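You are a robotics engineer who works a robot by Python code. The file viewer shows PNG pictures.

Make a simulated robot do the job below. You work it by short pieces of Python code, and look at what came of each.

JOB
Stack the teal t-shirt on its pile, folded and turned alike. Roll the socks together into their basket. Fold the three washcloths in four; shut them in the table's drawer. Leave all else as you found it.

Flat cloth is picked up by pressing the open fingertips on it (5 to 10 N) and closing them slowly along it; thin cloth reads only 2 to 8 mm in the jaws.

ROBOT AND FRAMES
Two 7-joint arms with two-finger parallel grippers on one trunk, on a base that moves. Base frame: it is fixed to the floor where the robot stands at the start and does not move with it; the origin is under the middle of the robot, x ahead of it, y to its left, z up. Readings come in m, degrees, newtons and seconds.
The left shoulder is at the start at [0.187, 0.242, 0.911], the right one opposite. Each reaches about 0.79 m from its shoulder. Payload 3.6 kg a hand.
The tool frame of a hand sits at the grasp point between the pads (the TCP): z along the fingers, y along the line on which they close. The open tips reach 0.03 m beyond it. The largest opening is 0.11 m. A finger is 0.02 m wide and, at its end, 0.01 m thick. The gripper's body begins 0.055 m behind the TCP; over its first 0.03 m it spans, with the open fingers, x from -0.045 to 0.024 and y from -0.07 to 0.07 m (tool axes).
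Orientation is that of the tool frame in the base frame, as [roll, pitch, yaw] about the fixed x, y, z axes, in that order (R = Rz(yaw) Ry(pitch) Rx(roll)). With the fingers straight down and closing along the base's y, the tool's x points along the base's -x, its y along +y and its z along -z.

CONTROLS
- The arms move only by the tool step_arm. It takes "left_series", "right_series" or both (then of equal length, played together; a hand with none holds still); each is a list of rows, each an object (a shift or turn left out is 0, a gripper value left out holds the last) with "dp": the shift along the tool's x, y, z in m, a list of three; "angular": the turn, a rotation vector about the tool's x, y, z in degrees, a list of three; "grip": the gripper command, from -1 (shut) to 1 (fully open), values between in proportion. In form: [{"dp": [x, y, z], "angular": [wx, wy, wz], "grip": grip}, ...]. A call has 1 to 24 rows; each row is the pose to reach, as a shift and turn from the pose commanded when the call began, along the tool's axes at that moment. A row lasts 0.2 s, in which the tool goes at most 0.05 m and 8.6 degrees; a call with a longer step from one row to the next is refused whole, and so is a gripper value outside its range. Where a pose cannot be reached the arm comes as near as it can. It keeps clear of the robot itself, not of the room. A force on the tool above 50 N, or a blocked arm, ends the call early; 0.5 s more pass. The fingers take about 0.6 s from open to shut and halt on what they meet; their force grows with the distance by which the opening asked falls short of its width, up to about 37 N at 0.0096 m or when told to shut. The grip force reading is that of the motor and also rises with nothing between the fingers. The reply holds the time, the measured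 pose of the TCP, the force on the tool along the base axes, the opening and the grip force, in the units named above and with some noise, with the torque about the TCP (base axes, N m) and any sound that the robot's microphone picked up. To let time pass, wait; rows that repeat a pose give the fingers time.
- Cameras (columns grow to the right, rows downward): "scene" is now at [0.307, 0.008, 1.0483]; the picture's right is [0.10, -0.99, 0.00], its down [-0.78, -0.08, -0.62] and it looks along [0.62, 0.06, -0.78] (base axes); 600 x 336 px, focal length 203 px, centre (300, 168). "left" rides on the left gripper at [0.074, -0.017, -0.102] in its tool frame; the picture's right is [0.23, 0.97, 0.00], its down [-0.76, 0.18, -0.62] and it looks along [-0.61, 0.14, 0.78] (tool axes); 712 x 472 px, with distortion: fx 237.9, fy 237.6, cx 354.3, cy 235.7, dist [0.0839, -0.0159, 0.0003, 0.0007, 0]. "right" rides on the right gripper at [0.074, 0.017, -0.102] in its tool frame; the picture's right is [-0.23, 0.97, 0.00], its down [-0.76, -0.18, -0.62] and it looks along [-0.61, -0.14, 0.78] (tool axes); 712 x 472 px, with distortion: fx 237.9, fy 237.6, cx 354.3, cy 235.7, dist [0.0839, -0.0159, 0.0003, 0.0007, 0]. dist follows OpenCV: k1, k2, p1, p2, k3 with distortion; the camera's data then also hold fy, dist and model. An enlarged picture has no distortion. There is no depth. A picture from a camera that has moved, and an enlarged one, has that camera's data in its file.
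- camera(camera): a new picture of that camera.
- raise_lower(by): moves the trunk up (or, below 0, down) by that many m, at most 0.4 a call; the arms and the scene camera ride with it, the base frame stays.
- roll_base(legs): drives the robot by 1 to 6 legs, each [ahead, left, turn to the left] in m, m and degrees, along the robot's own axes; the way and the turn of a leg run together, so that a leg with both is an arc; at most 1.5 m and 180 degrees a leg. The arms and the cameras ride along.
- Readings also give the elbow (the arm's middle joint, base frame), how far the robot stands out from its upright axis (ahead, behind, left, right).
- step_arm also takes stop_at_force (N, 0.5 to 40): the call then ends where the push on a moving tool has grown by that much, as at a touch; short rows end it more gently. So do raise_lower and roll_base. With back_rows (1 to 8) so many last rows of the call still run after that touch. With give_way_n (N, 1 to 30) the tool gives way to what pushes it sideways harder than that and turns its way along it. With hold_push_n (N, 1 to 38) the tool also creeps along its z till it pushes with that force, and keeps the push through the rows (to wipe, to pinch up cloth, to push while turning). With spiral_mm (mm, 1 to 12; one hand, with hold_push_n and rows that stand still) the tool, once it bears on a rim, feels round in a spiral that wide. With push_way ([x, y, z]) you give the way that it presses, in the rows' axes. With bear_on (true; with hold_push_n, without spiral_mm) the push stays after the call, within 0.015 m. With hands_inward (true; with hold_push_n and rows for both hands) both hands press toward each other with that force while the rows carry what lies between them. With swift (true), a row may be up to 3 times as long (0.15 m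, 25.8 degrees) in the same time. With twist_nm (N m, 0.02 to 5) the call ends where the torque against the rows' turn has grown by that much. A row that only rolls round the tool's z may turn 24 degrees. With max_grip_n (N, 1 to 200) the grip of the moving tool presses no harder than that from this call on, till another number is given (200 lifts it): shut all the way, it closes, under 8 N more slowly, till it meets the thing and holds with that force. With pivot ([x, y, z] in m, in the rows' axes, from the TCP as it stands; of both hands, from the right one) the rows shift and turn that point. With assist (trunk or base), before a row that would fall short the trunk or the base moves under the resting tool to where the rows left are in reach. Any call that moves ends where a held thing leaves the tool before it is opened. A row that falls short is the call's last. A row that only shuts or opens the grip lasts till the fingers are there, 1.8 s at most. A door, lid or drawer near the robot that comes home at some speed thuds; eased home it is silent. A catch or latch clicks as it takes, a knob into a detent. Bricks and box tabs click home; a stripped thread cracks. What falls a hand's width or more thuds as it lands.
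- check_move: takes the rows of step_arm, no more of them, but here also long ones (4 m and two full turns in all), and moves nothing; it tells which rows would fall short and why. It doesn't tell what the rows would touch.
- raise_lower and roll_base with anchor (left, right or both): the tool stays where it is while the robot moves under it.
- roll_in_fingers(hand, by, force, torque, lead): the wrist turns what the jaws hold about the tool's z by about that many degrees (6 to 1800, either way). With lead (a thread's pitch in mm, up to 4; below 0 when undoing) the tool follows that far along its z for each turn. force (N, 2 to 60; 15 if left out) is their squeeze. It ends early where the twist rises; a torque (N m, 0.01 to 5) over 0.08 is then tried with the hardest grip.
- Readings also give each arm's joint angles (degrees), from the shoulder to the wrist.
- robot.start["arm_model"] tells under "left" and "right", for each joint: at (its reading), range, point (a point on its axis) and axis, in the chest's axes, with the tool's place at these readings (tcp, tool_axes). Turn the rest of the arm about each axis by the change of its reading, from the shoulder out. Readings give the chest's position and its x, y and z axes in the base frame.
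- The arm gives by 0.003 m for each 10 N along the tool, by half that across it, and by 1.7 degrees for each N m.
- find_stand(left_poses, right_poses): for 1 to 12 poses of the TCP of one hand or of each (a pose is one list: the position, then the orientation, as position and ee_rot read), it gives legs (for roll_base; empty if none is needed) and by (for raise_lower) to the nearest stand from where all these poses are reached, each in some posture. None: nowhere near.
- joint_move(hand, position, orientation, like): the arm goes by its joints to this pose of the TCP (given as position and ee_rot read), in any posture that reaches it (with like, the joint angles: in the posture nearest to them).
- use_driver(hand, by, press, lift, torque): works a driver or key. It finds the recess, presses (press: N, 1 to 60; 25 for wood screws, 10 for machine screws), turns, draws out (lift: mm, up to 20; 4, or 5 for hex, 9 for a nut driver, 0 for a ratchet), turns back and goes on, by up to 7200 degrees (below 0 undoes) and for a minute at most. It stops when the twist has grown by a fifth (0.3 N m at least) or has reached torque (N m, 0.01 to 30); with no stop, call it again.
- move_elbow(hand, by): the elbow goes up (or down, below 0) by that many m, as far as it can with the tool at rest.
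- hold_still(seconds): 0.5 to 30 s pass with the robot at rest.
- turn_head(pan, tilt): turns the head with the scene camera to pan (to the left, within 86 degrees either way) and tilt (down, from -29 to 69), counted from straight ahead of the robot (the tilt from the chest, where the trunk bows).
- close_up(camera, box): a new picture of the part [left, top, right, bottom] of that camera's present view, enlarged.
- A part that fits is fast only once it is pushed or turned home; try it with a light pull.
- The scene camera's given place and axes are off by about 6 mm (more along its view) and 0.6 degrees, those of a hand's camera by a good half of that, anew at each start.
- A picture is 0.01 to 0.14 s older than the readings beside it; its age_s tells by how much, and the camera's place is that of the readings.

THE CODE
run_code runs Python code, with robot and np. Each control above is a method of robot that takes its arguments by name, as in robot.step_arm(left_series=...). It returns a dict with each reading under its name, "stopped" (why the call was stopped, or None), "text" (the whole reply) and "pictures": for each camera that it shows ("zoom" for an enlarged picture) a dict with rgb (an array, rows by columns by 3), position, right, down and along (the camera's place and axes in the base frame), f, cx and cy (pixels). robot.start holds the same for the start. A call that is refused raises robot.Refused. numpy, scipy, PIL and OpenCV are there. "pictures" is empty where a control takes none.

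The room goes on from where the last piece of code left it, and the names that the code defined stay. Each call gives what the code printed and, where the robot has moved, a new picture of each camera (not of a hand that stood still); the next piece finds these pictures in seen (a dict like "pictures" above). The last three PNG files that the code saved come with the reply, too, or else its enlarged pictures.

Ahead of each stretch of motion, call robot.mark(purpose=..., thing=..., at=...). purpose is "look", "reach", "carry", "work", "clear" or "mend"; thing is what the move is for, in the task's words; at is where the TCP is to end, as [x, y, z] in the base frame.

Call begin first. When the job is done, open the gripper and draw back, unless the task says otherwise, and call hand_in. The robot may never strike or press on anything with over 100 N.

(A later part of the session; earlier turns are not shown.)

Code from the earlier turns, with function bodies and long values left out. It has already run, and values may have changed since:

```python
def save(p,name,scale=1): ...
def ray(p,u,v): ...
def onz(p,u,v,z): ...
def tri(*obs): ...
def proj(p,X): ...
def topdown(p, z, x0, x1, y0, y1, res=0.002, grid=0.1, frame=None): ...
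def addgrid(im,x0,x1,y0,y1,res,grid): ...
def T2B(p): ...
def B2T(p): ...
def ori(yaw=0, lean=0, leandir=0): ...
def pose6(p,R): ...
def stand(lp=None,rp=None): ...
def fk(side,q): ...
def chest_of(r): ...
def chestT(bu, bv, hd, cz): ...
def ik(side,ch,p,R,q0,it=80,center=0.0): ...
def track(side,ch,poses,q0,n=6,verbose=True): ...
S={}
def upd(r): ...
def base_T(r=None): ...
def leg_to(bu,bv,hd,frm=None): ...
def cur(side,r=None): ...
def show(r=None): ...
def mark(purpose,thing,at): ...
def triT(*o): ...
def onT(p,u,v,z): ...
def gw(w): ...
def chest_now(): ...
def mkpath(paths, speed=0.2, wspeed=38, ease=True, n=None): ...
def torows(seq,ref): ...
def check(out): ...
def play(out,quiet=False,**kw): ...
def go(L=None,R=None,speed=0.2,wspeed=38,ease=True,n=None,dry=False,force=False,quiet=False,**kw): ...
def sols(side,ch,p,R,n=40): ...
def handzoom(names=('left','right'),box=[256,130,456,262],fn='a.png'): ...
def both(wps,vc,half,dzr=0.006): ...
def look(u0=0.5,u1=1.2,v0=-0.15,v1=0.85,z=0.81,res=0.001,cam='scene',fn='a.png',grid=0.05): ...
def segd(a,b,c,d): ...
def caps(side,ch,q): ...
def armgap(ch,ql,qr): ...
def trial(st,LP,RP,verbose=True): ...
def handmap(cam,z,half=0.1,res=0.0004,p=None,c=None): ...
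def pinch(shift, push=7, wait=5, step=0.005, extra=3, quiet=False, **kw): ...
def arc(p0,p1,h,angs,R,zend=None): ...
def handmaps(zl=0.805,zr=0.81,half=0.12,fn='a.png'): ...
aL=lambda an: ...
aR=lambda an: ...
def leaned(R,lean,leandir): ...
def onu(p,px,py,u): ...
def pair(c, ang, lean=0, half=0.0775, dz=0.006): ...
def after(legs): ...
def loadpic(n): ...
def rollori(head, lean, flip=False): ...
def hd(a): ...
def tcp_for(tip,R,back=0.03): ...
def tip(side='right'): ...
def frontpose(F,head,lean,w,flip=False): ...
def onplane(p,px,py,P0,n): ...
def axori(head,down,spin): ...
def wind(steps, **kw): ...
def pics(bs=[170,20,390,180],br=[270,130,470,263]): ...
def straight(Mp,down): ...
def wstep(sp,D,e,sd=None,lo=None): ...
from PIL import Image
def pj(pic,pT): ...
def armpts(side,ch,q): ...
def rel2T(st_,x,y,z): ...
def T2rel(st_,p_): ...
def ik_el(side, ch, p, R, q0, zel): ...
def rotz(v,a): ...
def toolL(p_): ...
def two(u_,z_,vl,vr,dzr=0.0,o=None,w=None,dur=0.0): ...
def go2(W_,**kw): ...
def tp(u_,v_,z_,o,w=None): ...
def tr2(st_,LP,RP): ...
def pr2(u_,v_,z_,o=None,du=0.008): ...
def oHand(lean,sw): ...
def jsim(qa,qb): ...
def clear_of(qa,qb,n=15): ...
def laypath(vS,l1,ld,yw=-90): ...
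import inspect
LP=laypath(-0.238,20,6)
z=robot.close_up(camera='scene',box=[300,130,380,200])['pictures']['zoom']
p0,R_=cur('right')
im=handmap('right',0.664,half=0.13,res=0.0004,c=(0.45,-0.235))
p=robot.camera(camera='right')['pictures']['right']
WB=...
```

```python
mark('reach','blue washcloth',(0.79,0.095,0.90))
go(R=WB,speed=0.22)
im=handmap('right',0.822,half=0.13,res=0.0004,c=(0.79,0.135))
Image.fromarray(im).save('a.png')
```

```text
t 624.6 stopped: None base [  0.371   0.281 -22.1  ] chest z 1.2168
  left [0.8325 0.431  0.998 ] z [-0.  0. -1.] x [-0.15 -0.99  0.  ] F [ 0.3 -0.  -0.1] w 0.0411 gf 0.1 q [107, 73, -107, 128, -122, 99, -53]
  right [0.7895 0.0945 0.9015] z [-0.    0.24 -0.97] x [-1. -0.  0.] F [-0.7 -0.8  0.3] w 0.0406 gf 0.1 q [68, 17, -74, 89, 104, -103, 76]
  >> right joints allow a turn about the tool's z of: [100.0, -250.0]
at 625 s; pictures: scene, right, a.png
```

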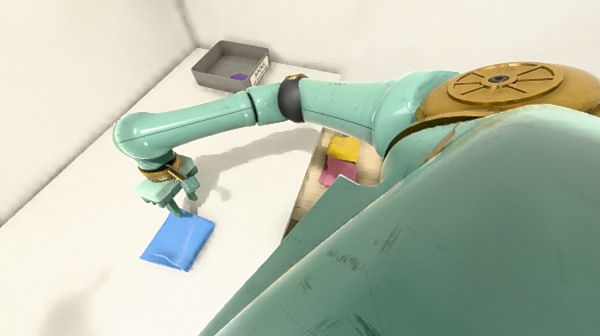

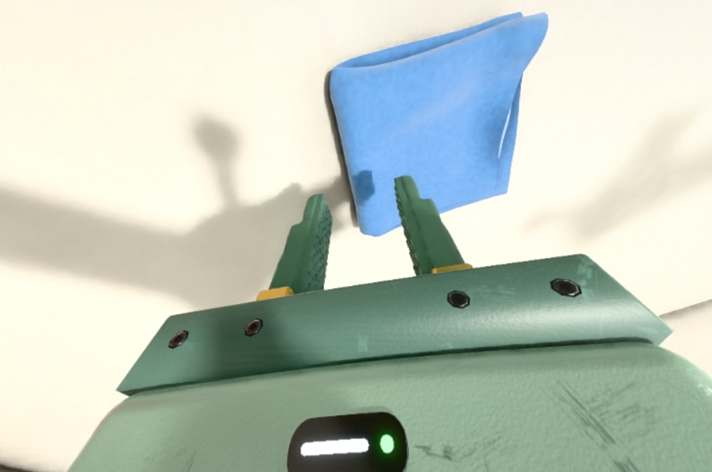

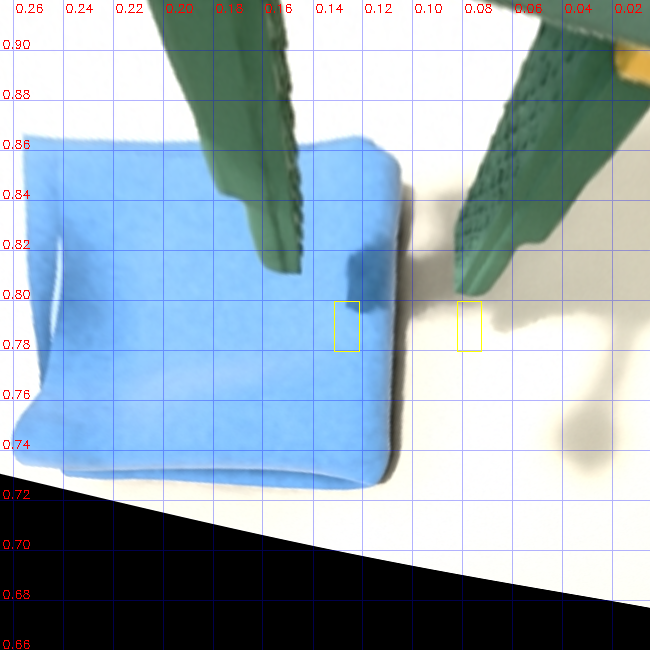

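```python
mark('reach','blue washcloth',(0.795,0.111,0.856))
go(R=[((0.795,0.111,0.856),ori(-2,14,88),0.041)],speed=0.09,quiet=True)
pinch({'right':hd(88)*0.014},push=6)
handzoom(('right',),[206,40,566,280],'c.png')
```

```text
t 628.9 stopped: None base [  0.371   0.281 -22.1  ] chest z 1.2168
  left [0.8321 0.431  0.9981] z [-0.  0. -1.] x [-0.15 -0.99  0.  ] F [ 0.5 -0.1  0.1] w 0.0411 gf 0.0 q [107, 73, -107, 128, -122, 99, -53]
  right [0.7969 0.1264 0.8488] z [ 0.01  0.24 -0.97] x [-1.    0.03 -0.  ] F [-0.2 -2.6  6.6] w 0.008 gf 35.2 q [63, 11, -76, 81, 95, -96, 74]
  >> right joints allow a turn about the tool's z of: [100.0, -240.0]
at 629 s; pictures: scene, right, c.png
```

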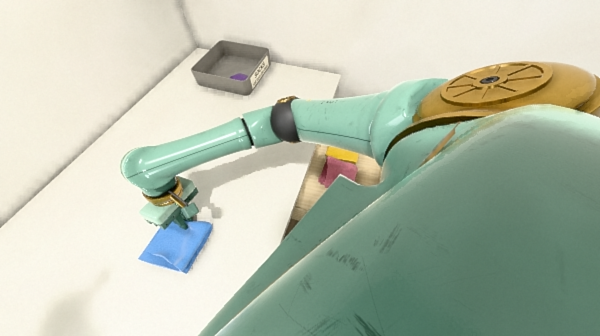

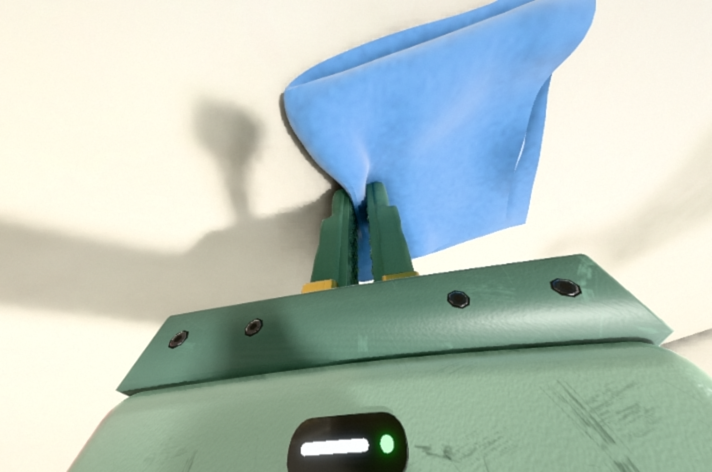

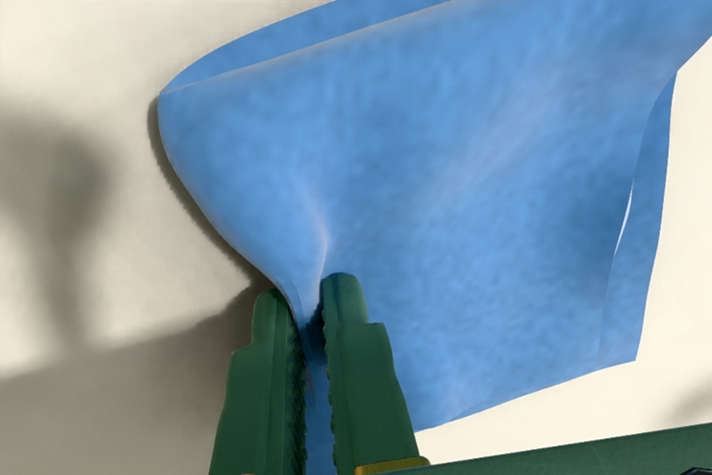

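```python
ch_=chest_now(); q0=np.array(S['r']['right_joint angles'],float)
print([ (j['range']) for j in robot.start['arm_model']['right']['joints']] if 'joints' in robot.start['arm_model']['right'] else robot.start['arm_model']['right'].keys())
CW=[((0.795,0.130,0.90),ori(-2,12,88),None),((0.785,0.115,0.965),ori(-5,8,88),None),((0.69,-0.05,0.972),ori(-30,5,80),None),((0.55,-0.17,0.968),ori(-60,2,40),None),((0.468,-0.175,0.93),ori(-78,0,0),None),((0.463,-0.115,0.85),ori(-86,8,20),None)]
for (l1,ld,yw) in ((20,6,-90),(16,25,-88),(18,35,-86),(12,30,-85)):
    print('---',l1,ld,yw)
    LPb=laypath(-0.099,l1,ld,yw)
    q,w=track('right',ch_,[(a,b) for a,b,_ in CW],q0,verbose=(l1==20))
    q,w=track('right',ch_,[(a,b) for a,b,_ in LPb],q)
```

```text
dict_keys(['at', 'range', 'point', 'axis', 'slides', 'tcp', 'tool_axes'])
--- 20 6 -90
right [0.8  0.13 0.9 ] err 0.000 [ 73.  12. -81.  86. 104. -99.  82.] elb [ 0.59 -0.11  1.09]
right [0.78 0.12 0.96] err 0.000 [  86.   15.  -87.   93.  115. -101.   92.] elb [ 0.6  -0.13  1.15]
right [ 0.69 -0.05  0.97] err 0.000 [ 90.  48. -91. 116. 116. -98. 106.] elb [ 0.47 -0.25  1.18]
right [ 0.55 -0.17  0.97] err 0.000 [ 78.  84. -83. 132. 111. -97. 116.] elb [ 0.28 -0.28  1.2 ]
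right [ 0.47 -0.18  0.93] err 0.000 [ 52.  98. -72. 140.  96. -81. 125.] elb [ 0.21 -0.26  1.23]
right [ 0.46 -0.12  0.85] err 0.000 [ 30.  90. -73. 141.  62. -64. 146.] elb [ 0.24 -0.27  1.19]
right [ 0.48 -0.1   0.82] err 0.000 [  4.  84. -53. 139.  41. -58. 156.] elb [ 0.23 -0.26  1.16]
right [ 0.46 -0.1   0.79] err 0.000 [-40.  60.  -7. 133.  42. -59. 130.] elb [ 0.15 -0.18  1.09]
right [ 0.44 -0.1   0.74] err 0.000 [-41.  25.   9. 126.  51. -71.  93.] elb [ 0.11 -0.03  1.01]
right [ 0.41 -0.1   0.71] err 0.000 [-40.  12.  16. 120.  52. -74.  77.] elb [0.12 0.04 0.99]
right [ 0.4 -0.1  0.7] err 0.000 [-39.  10.  16. 118.  49. -75.  77.] elb [0.13 0.05 0.98]
--- 16 25 -88
right [ 0.48 -0.1   0.82] err 0.000 [ 12.  84. -57. 137.  55. -58. 146.] elb [ 0.24 -0.26  1.16]
right [ 0.47 -0.1   0.79] err 0.000 [-15.  79. -35. 131.  47. -51. 140.] elb [ 0.22 -0.25  1.13]
right [ 0.44 -0.1   0.74] err 0.000 [-34.  63. -16. 124.  48. -54. 123.] elb [ 0.16 -0.2   1.08]
right [ 0.41 -0.1   0.71] err 0.000 [-40.  53.  -9. 118.  49. -51. 108.] elb [ 0.13 -0.15  1.06]
right [ 0.4 -0.1  0.7] err 0.000 [-42.  39.  -1. 118.  46. -59.  99.] elb [ 0.11 -0.09  1.03]
--- 18 35 -86
right [ 0.48 -0.1   0.82] err 0.000 [ 15.  85. -60. 135.  58. -53. 139.] elb [ 0.24 -0.26  1.17]
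right [ 0.47 -0.1   0.79] err 0.000 [ -5.  82. -47. 129.  50. -43. 135.] elb [ 0.23 -0.26  1.15]
right [ 0.44 -0.1   0.74] err 0.000 [-22.  74. -33. 123.  47. -42. 127.] elb [ 0.2  -0.23  1.11]
right [ 0.41 -0.1   0.71] err 0.000 [-30.  68. -27. 117.  45. -39. 118.] elb [ 0.18 -0.21  1.1 ]
right [ 0.4 -0.1  0.7] err 0.000 [-38.  57. -17. 117.  39. -47. 116.] elb [ 0.14 -0.17  1.07]
--- 12 30 -85
right [ 0.49 -0.1   0.82] err 0.000 [ 14.  82. -56. 136.  62. -66. 143.] elb [ 0.24 -0.26  1.15]
right [ 0.47 -0.1   0.79] err 0.000 [-11.  77. -36. 131.  54. -60. 136.] elb [ 0.22 -0.25  1.12]
right [ 0.44 -0.1   0.74] err 0.000 [-27.  65. -21. 125.  51. -60. 124.] elb [ 0.18 -0.21  1.08]
right [ 0.41 -0.1   0.71] err 0.000 [-35.  57. -15. 119.  49. -56. 113.] elb [ 0.15 -0.17  1.06]
right [ 0.4 -0.1  0.7] err 0.000 [-40.  48.  -9. 118.  44. -57. 107.] elb [ 0.13 -0.13  1.05]
at 629 s; pictures: none, as the robot has not moved
```

```python
print(robot.start['arm_model']['right']['range'])
for (l1,ld,yw) in ((20,6,-90),(18,25,-88),(18,35,-86),(12,30,-85)):
    LPb=laypath(-0.099,l1,ld,yw)
    print(l1,ld,yw); go(R=CW+LPb,n=24,dry=True)
```

```text
[[-66.0, 170.0], [-23.0, 147.0], [-147.0, 147.0], [2.0, 144.0], [-164.0, 164.0], [-164.0, 164.0], [-172.0, 172.0]]
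20 6 -90
rows 24 check: every row is in reach
18 25 -88
rows 24 check: every row is in reach
18 35 -86
rows 24 check: every row is in reach
12 30 -85
rows 24 check: every row is in reach
at 629 s; pictures: scene
```

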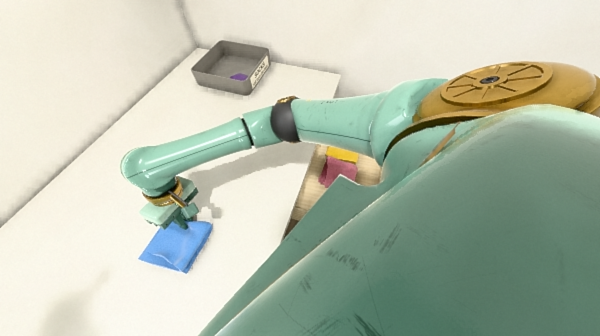

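```python
CW=[((0.795,0.132,0.90),ori(-2,12,88),None),((0.785,0.115,0.965),ori(-5,8,88),None),((0.69,-0.05,0.975),ori(-30,5,80),None),((0.55,-0.18,0.972),ori(-60,2,40),None),((0.470,-0.185,0.94),ori(-78,0,0),None),((0.464,-0.125,0.865),ori(-85,6,25),None),((0.466,-0.104,0.835),ori(-87,9,25),None)]
mark('carry','blue washcloth',CW[-1][0])
go(R=CW,speed=0.17)
p=robot.camera(camera='right')['pictures']['right']
save(p,'b.png',2)
```

```text
t 634.1 stopped: None base [  0.371   0.281 -22.1  ] chest z 1.2167
  left [0.8322 0.4308 0.9983] z [ 0. -0. -1.] x [-0.15 -0.99 -0.  ] F [ 0.5 -0.1  0.2] w 0.0411 gf 0.1 q [107, 73, -107, 128, -122, 99, -53]
  right [ 0.4646 -0.1027  0.8308] z [ 0.14  0.07 -0.99] x [-0.06  1.    0.06] F [-0.2 -0.8 -0.1] w 0.0075 gf 32.7 q [51, 86, -98, 140, 56, -62, 150]
  >> right joints allow a turn about the tool's z of: [20.0, -320.0]
at 634 s; pictures: scene, right, b.png
```

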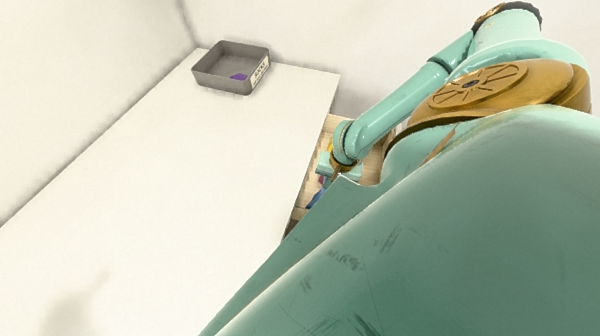

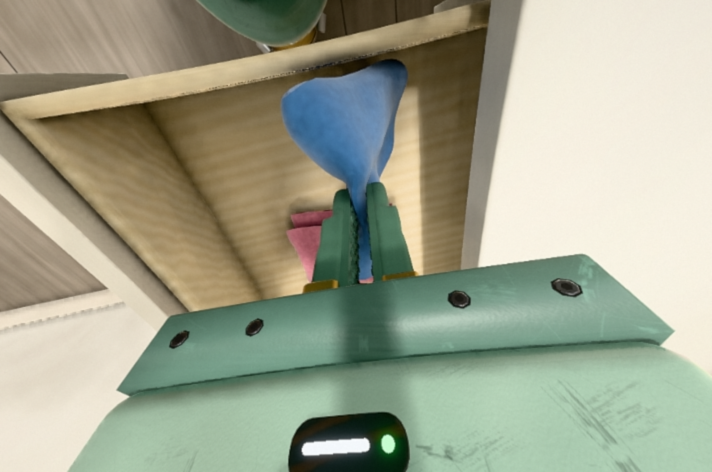

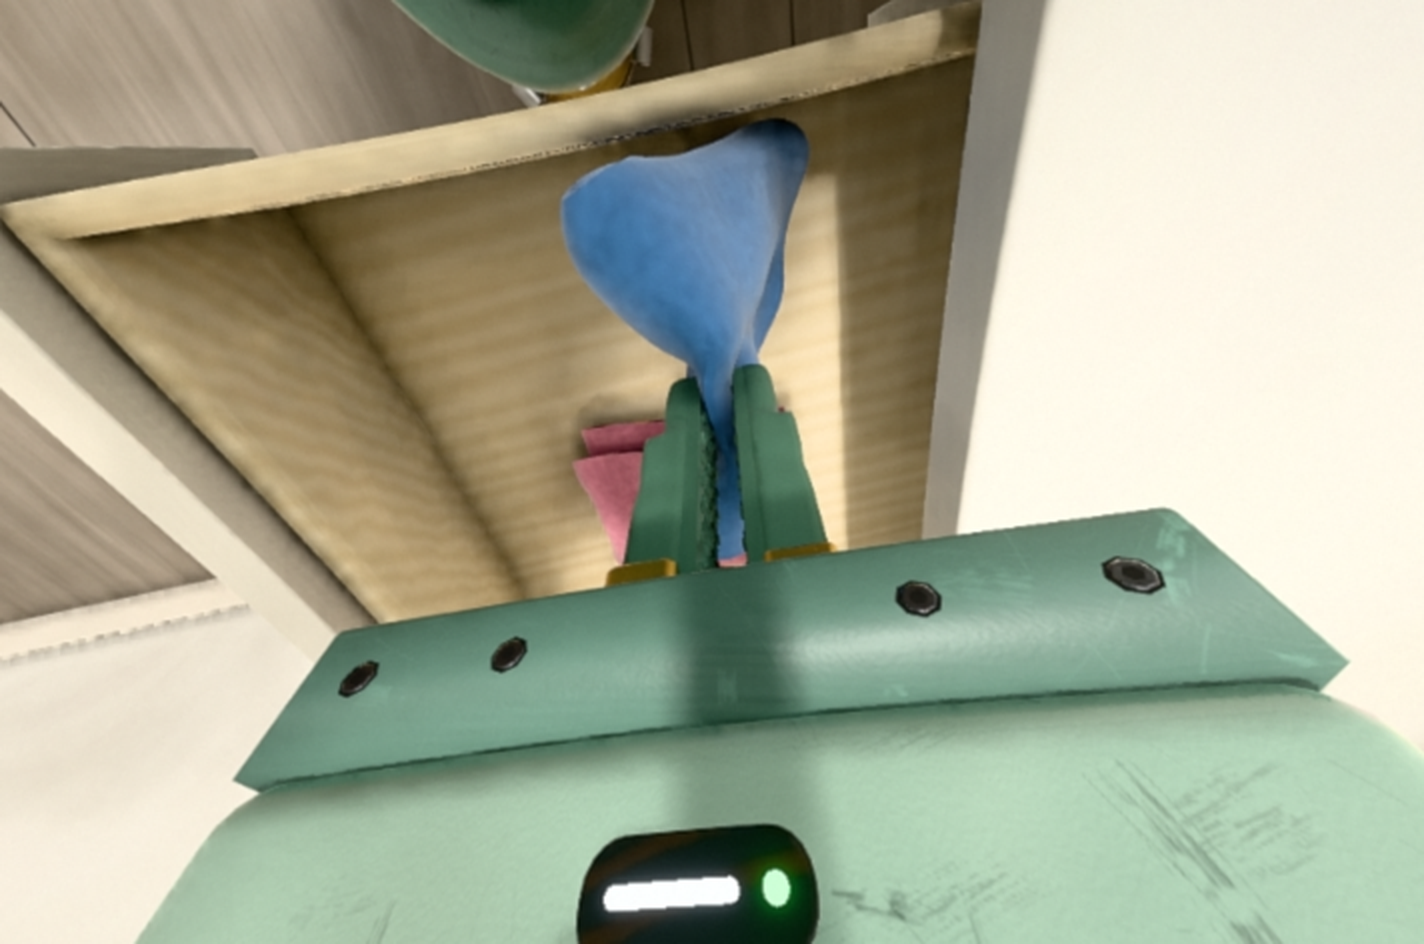

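```python
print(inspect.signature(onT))
for px in ((40,119),(150,101),(300,74),(480,28)):
    print('wall top inner',px,np.round(onT(p,px[0],px[1],0.755),4))
for px in ((146,106),(200,195),(262,296)):
    print('front floor edge',px,np.round(onT(p,px[0],px[1],0.653),4))
print('pink',np.round(onT(p,292,216,0.662),4),np.round(onT(p,330,211,0.662),4))
for zz in (0.80,0.78,0.76,0.74): print(zz,np.round(onT(p,290,92,zz),3),np.round(onT(p,390,60,zz),3))
```

```text
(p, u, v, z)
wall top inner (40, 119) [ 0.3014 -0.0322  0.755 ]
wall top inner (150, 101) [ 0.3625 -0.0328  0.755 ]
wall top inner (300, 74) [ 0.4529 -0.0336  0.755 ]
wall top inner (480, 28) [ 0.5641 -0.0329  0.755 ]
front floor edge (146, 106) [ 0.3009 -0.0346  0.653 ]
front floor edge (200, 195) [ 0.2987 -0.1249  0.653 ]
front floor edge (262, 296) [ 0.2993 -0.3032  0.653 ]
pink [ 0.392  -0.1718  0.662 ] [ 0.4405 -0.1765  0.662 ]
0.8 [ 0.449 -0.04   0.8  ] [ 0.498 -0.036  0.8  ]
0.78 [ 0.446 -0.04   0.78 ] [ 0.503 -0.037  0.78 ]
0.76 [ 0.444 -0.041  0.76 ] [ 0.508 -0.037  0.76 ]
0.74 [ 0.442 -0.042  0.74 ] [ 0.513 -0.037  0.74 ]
at 634 s; pictures: none, as the robot has not moved
```

```python
LPb=laypath(-0.104,17,14,-88)
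ok=go(R=LPb,speed=0.08,dry=True)
if ok:
    mark('carry','blue washcloth',LPb[-1][0])
    go(R=LPb[:3],speed=0.08)
    p=robot.camera(camera='right')['pictures']['right']
    save(p,'b.png',2)
```

```text
rows 12 check: every row is in reach
t 637.4 stopped: None base [  0.371   0.281 -22.1  ] chest z 1.2166
  left [0.8322 0.4309 0.9982] z [-0.  0. -1.] x [-0.15 -0.99  0.  ] F [ 0.4 -0.2  0.3] w 0.0411 gf 0.1 q [107, 73, -107, 128, -122, 99, -53]
  right [ 0.4388 -0.106   0.7421] z [ 0.27  0.07 -0.96] x [-0.04  1.    0.06] F [-0.3 -0.7  0.2] w 0.0075 gf 33.4 q [37, 80, -102, 125, 19, -41, 164]
  >> right joints allow a turn about the tool's z of: [10.0, -350.0]
at 637 s; pictures: scene, right, b.png
```

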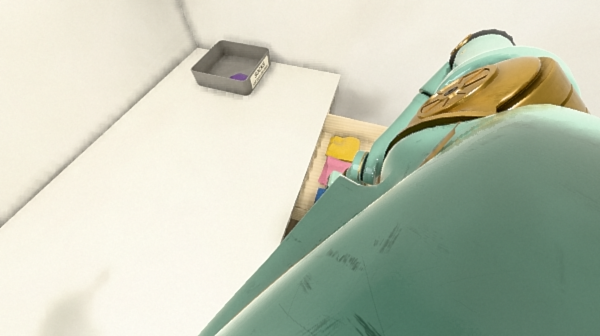

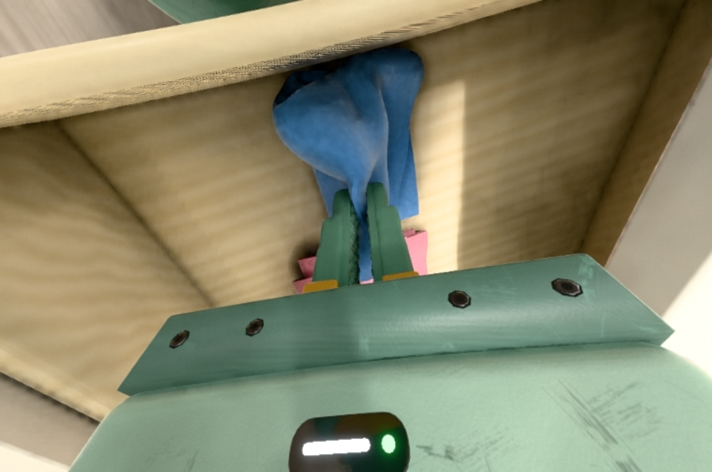

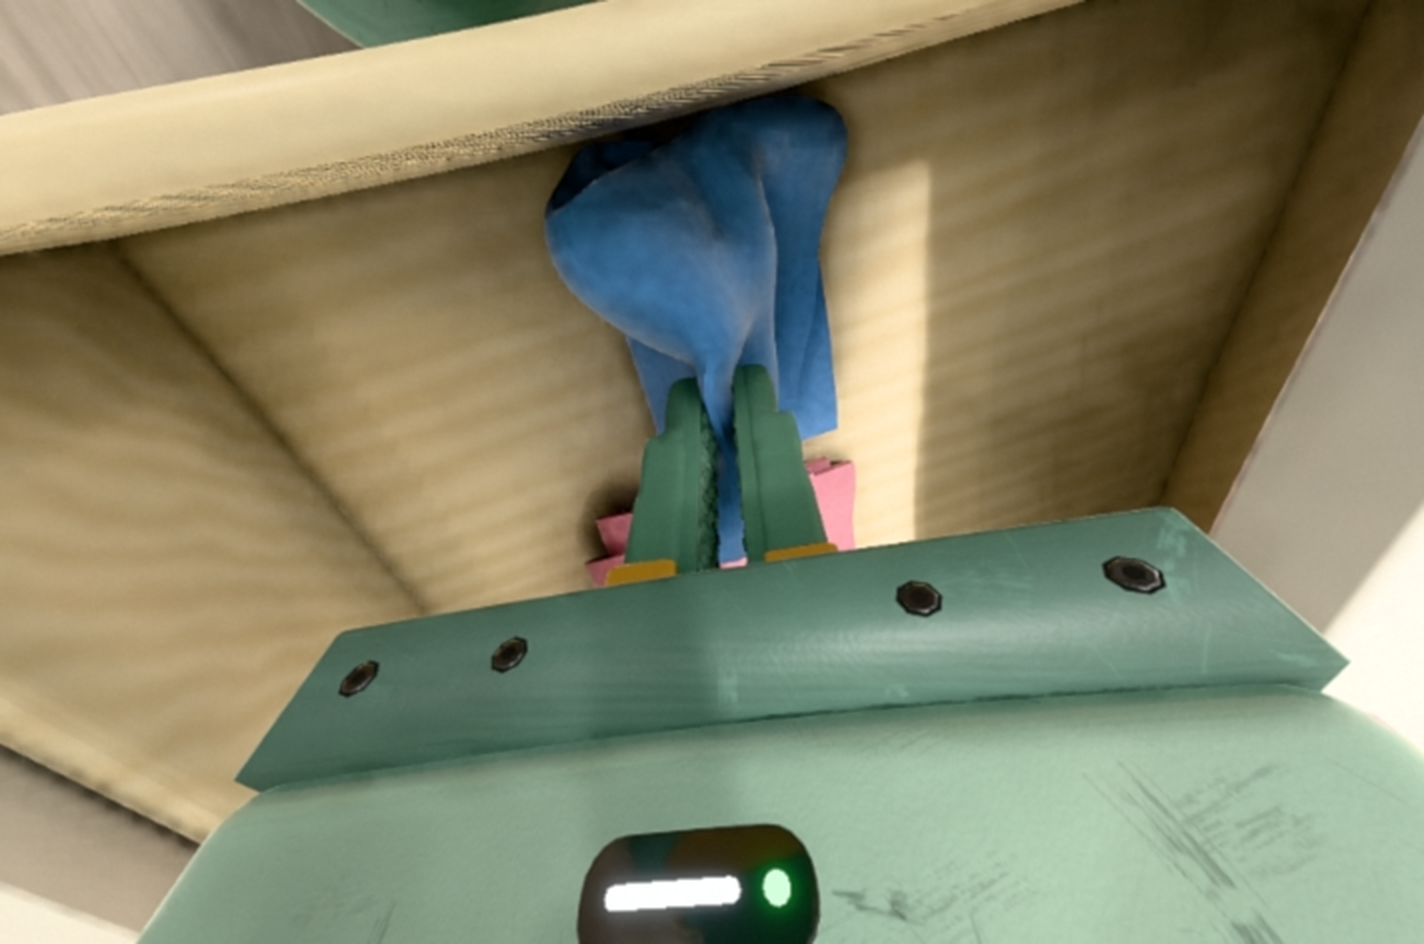

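```python
z=robot.close_up(camera='right',box=[250,30,460,260])['pictures']['zoom']; save(z,'b.png',2)
z=robot.close_up(camera='scene',box=[300,165,350,215])['pictures']['zoom']; save(z,'a.png',2)
im=handmap('right',0.66,half=0.11,res=0.0003,c=(0.45,-0.11)); Image.fromarray(np.clip(im*1.6,0,255).astype(np.uint8)).save('c.png')
```

```text
at 637 s; pictures: b.png, a.png, c.png
```

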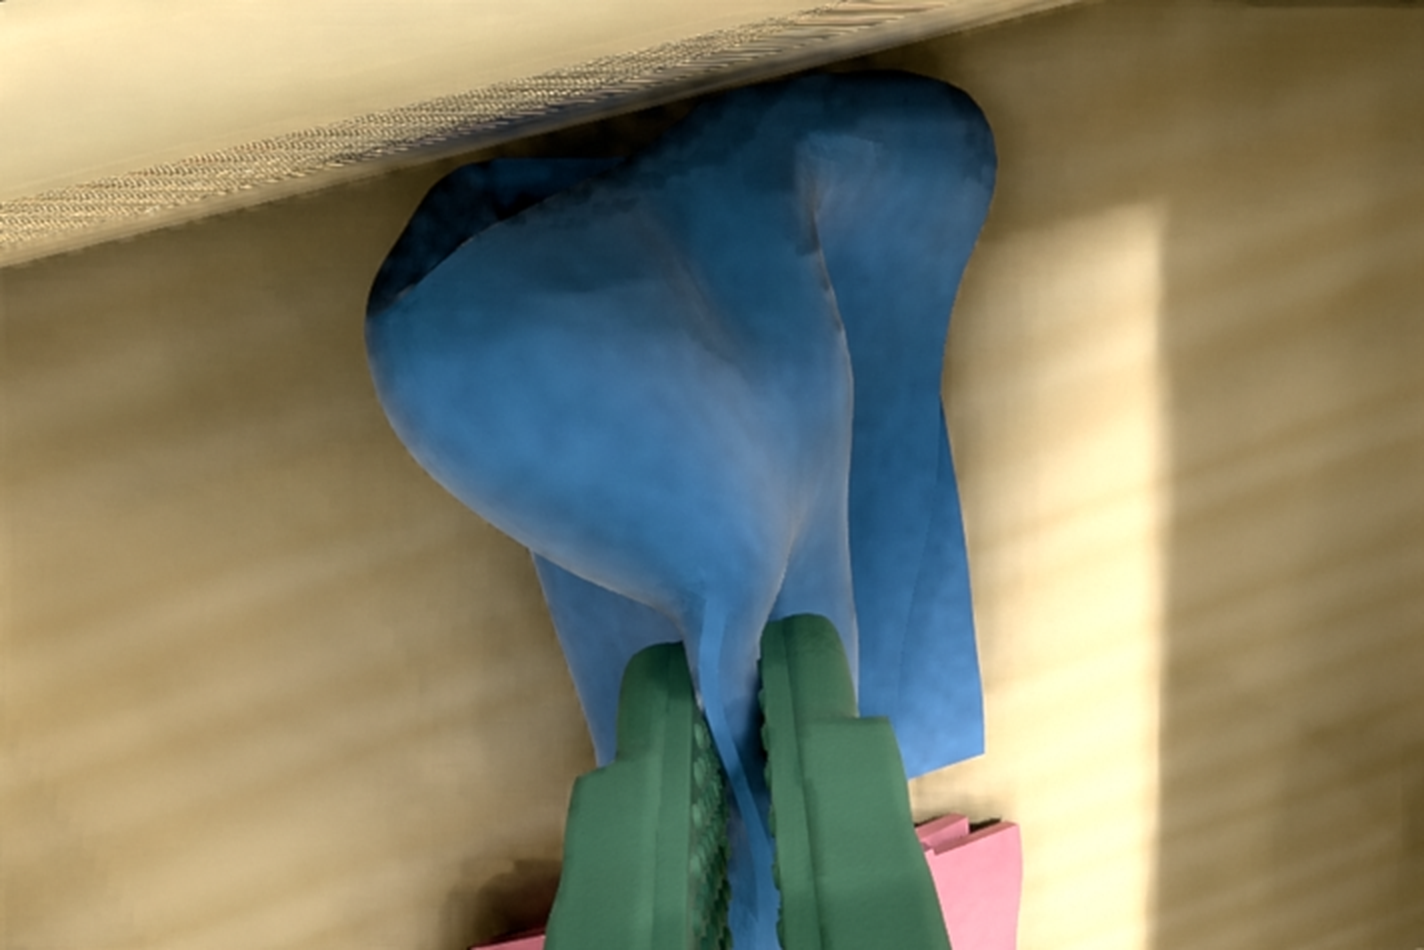

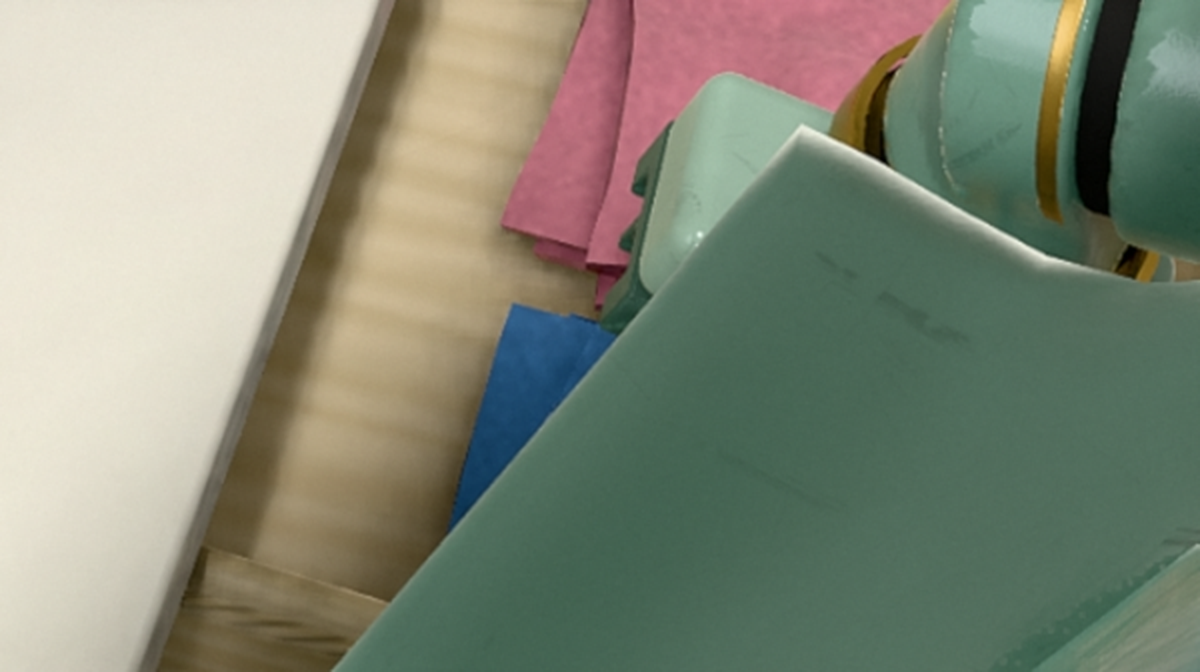

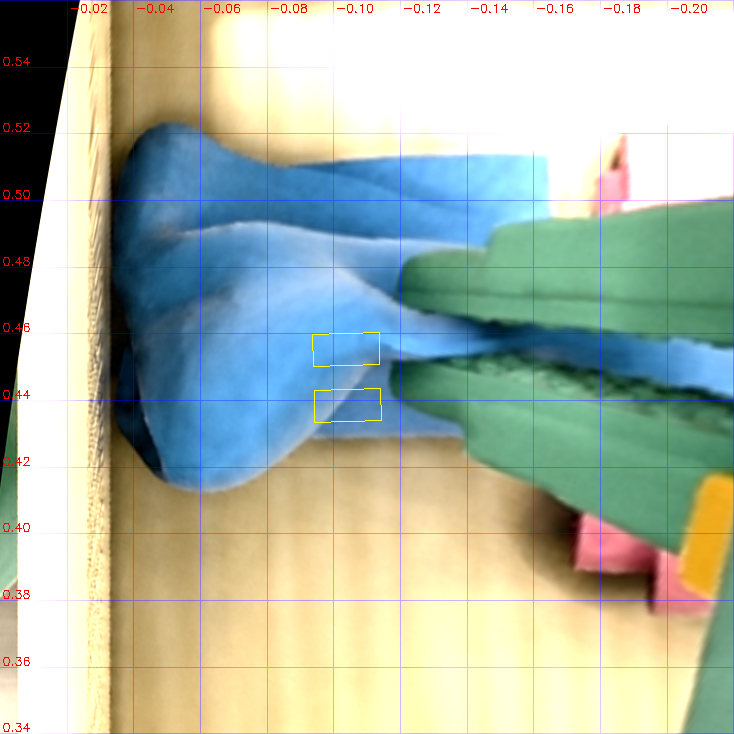

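```python
oL=ori(-88,16,12)
UP=[tp(0.462,-0.107,0.748,oL),tp(0.490,-0.110,0.778,oL),tp(0.514,-0.111,0.783,oL)]
LP2=[tp(0.503,-0.111,0.765,oL),tp(0.482,-0.111,0.750,oL),tp(0.460,-0.111,0.732,oL),tp(0.438,-0.111,0.707,oL),tp(0.420,-0.111,0.682,ori(-88,15,12)),tp(0.408,-0.111,0.669,ori(-88,13,8))]
ok=go(R=UP+LP2,n=24,dry=True)
if ok:
    mark('mend','blue washcloth',UP[-1][0])
    go(R=UP,speed=0.09)
    z=robot.close_up(camera='right',box=[250,30,460,260])['pictures']['zoom']; save(z,'b.png',2)
    z=robot.close_up(camera='scene',box=[285,160,355,225])['pictures']['zoom']; save(z,'a.png',2)
```

```text
rows 24 check: every row is in reach
t 639.2 stopped: None base [  0.371   0.281 -22.1  ] chest z 1.2168
  left [0.8324 0.4308 0.9982] z [-0.  0. -1.] x [-0.15 -0.99  0.  ] F [ 0.4 -0.2  0.1] w 0.0411 gf 0.0 q [107, 73, -107, 128, -122, 99, -53]
  right [ 0.5066 -0.1127  0.8124] z [ 0.27  0.06 -0.96] x [-0.05  1.    0.05] F [-0.4 -0.7 -0.4] w 0.0075 gf 33.1 q [53, 82, -99, 133, 47, -54, 152]
  >> right joints allow a turn about the tool's z of: [20.0, -330.0]
at 640 s; pictures: scene, right, b.png, a.png
```

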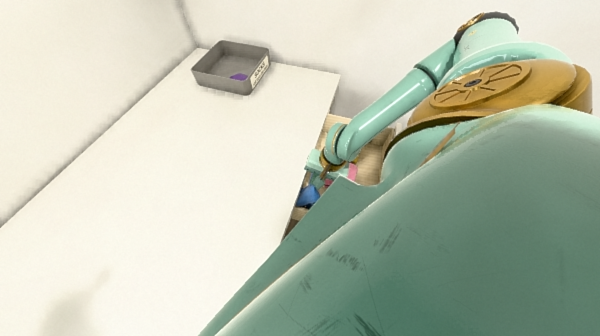

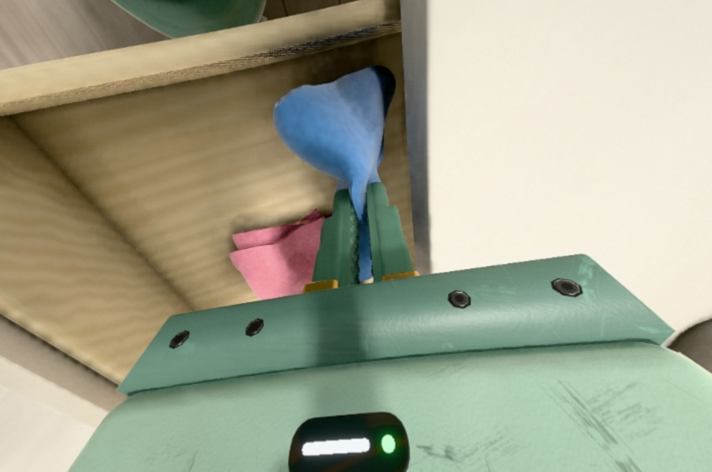

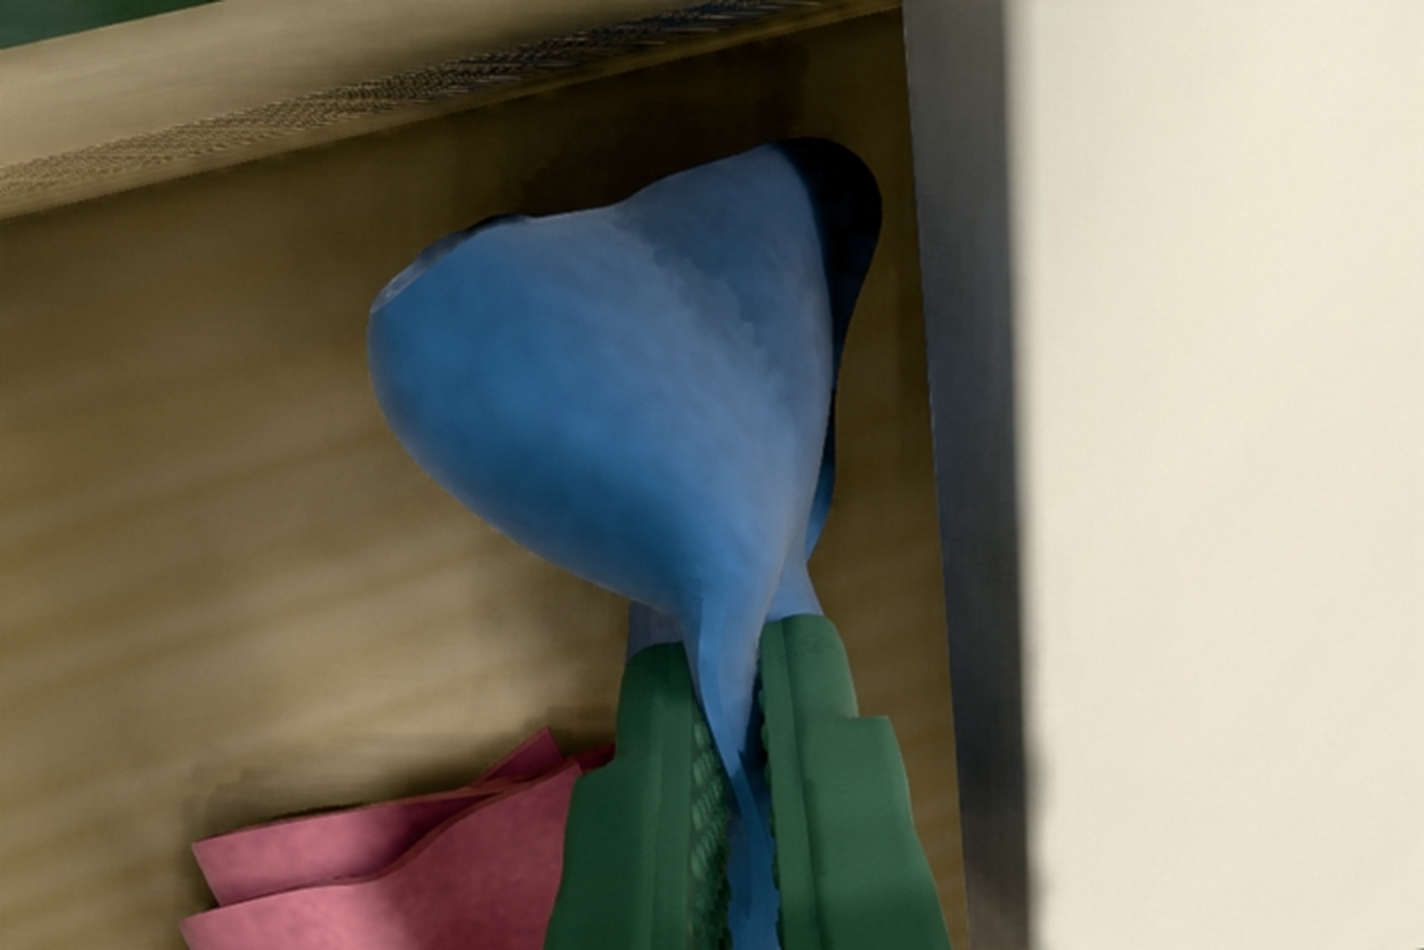

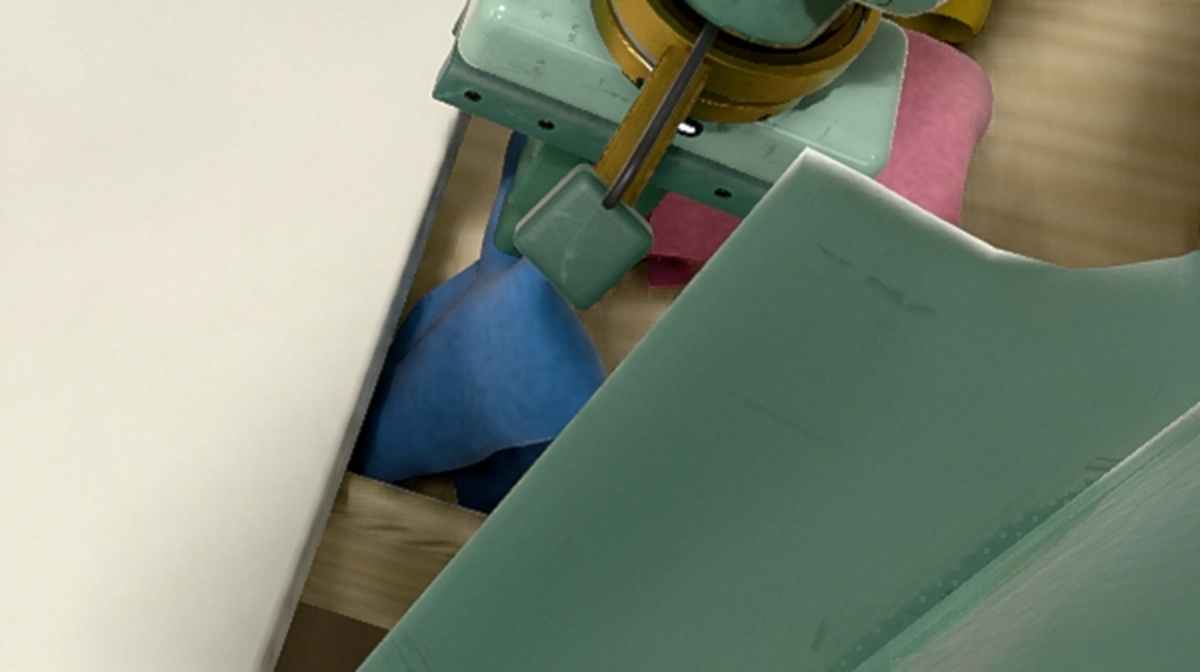

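```python
zr=robot.close_up(camera='right',box=[250,30,460,260])['pictures']['zoom']
for nm,px in (('rear edge',(314,305)),('rear edge2',(313,325)),('left lower',(250,108)),('front',(440,100))):
    print(nm,[np.round(onT(zr,px[0],px[1],zz),3).tolist() for zz in (0.665,0.69,0.72)])
zs=robot.close_up(camera='scene',box=[285,160,355,225])['pictures']['zoom']
print('scene lower',[np.round(onT(zs,228,245,zz),3).tolist() for zz in (0.665,0.69,0.72)])
for (l,ld,yw) in ((28,12,-88),(28,22,-86),(32,25,-84),(36,25,-82),(30,15,-80)):
    o=ori(yw,l,ld); o2=ori(yw,l*0.8,ld); o3=ori(-86,18,14)
    W=[tp(0.522,-0.111,0.776,o),tp(0.508,-0.111,0.758,o),tp(0.484,-0.111,0.745,o),tp(0.460,-0.111,0.728,o2),tp(0.438,-0.111,0.704,o3),tp(0.420,-0.111,0.682,ori(-88,15,12)),tp(0.408,-0.111,0.669,ori(-88,13,8))]
    print(l,ld,yw); go(R=W,n=20,dry=True)
```

```text
rear edge [[0.518, -0.141, 0.665], [0.515, -0.132, 0.69], [0.512, -0.12, 0.72]]
rear edge2 [[0.515, -0.152, 0.665], [0.512, -0.141, 0.69], [0.51, -0.128, 0.72]]
left lower [[0.513, -0.051, 0.665], [0.511, -0.05, 0.69], [0.508, -0.05, 0.72]]
front [[0.596, -0.066, 0.665], [0.586, -0.063, 0.69], [0.574, -0.061, 0.72]]
scene lower [[0.514, -0.074, 0.665], [0.512, -0.065, 0.69], [0.509, -0.054, 0.72]]
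28 12 -88
rows 20 check: every row is in reach
28 22 -86
rows 20 check: every row is in reach
32 25 -84
rows 20 check: every row is in reach
36 25 -82
rows 20 check: every row is in reach
30 15 -80
rows 20 check: every row is in reach
at 640 s; pictures: scene, 961_zoom.png, 962_zoom.png
```

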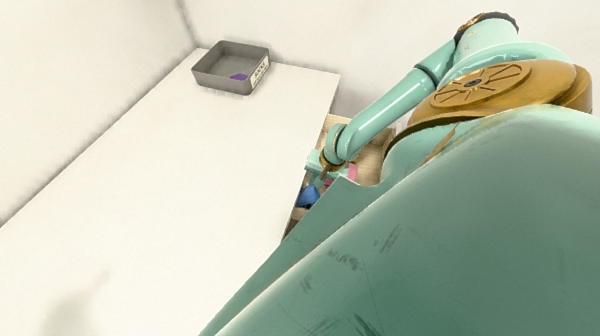

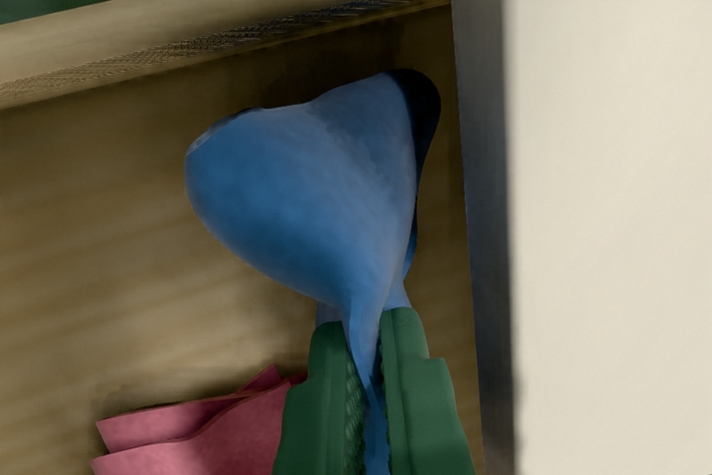

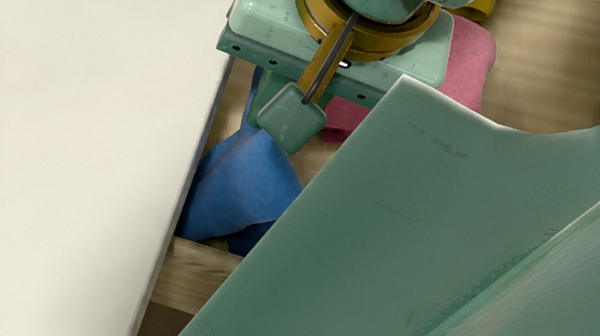

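```python
o=ori(-87,29,14); o2=ori(-87,25,14); o3=ori(-87,19,14)
W=[tp(0.518,-0.111,0.776,o),tp(0.506,-0.111,0.757,o),tp(0.482,-0.111,0.745,o),tp(0.458,-0.111,0.728,o2),tp(0.437,-0.111,0.704,o3),tp(0.420,-0.111,0.682,ori(-88,15,12)),tp(0.408,-0.111,0.669,ori(-88,13,8))]
go(R=W,n=22,dry=True)
mark('carry','blue washcloth',W[-1][0])
go(R=W[:5],speed=0.06)
z=robot.close_up(camera='right',box=[250,30,460,260])['pictures']['zoom']; save(z,'b.png',2)
im=handmap('right',0.66,half=0.11,res=0.0003,c=(0.46,-0.11)); Image.fromarray(np.clip(im*1.3,0,255).astype(np.uint8)).save('c.png')
```

```text
rows 22 check: every row is in reach
t 642.8 stopped: None base [  0.371   0.281 -22.1  ] chest z 1.2168
  left [0.8323 0.4308 0.9982] z [-0.  0. -1.] x [-0.15 -0.99  0.  ] F [ 0.2 -0.2  0.1] w 0.0411 gf 0.0 q [107, 73, -107, 128, -122, 99, -53]
  right [ 0.4281 -0.1131  0.7321] z [ 0.32  0.08 -0.95] x [-0.06  1.    0.06] F [-0.3 -0.7  0. ] w 0.0073 gf 32.4 q [23, 81, -90, 122, 10, -35, 165]
  >> right joints allow a turn about the tool's z of: [10.0, -360.0]
at 643 s; pictures: scene, right, b.png, c.png
```

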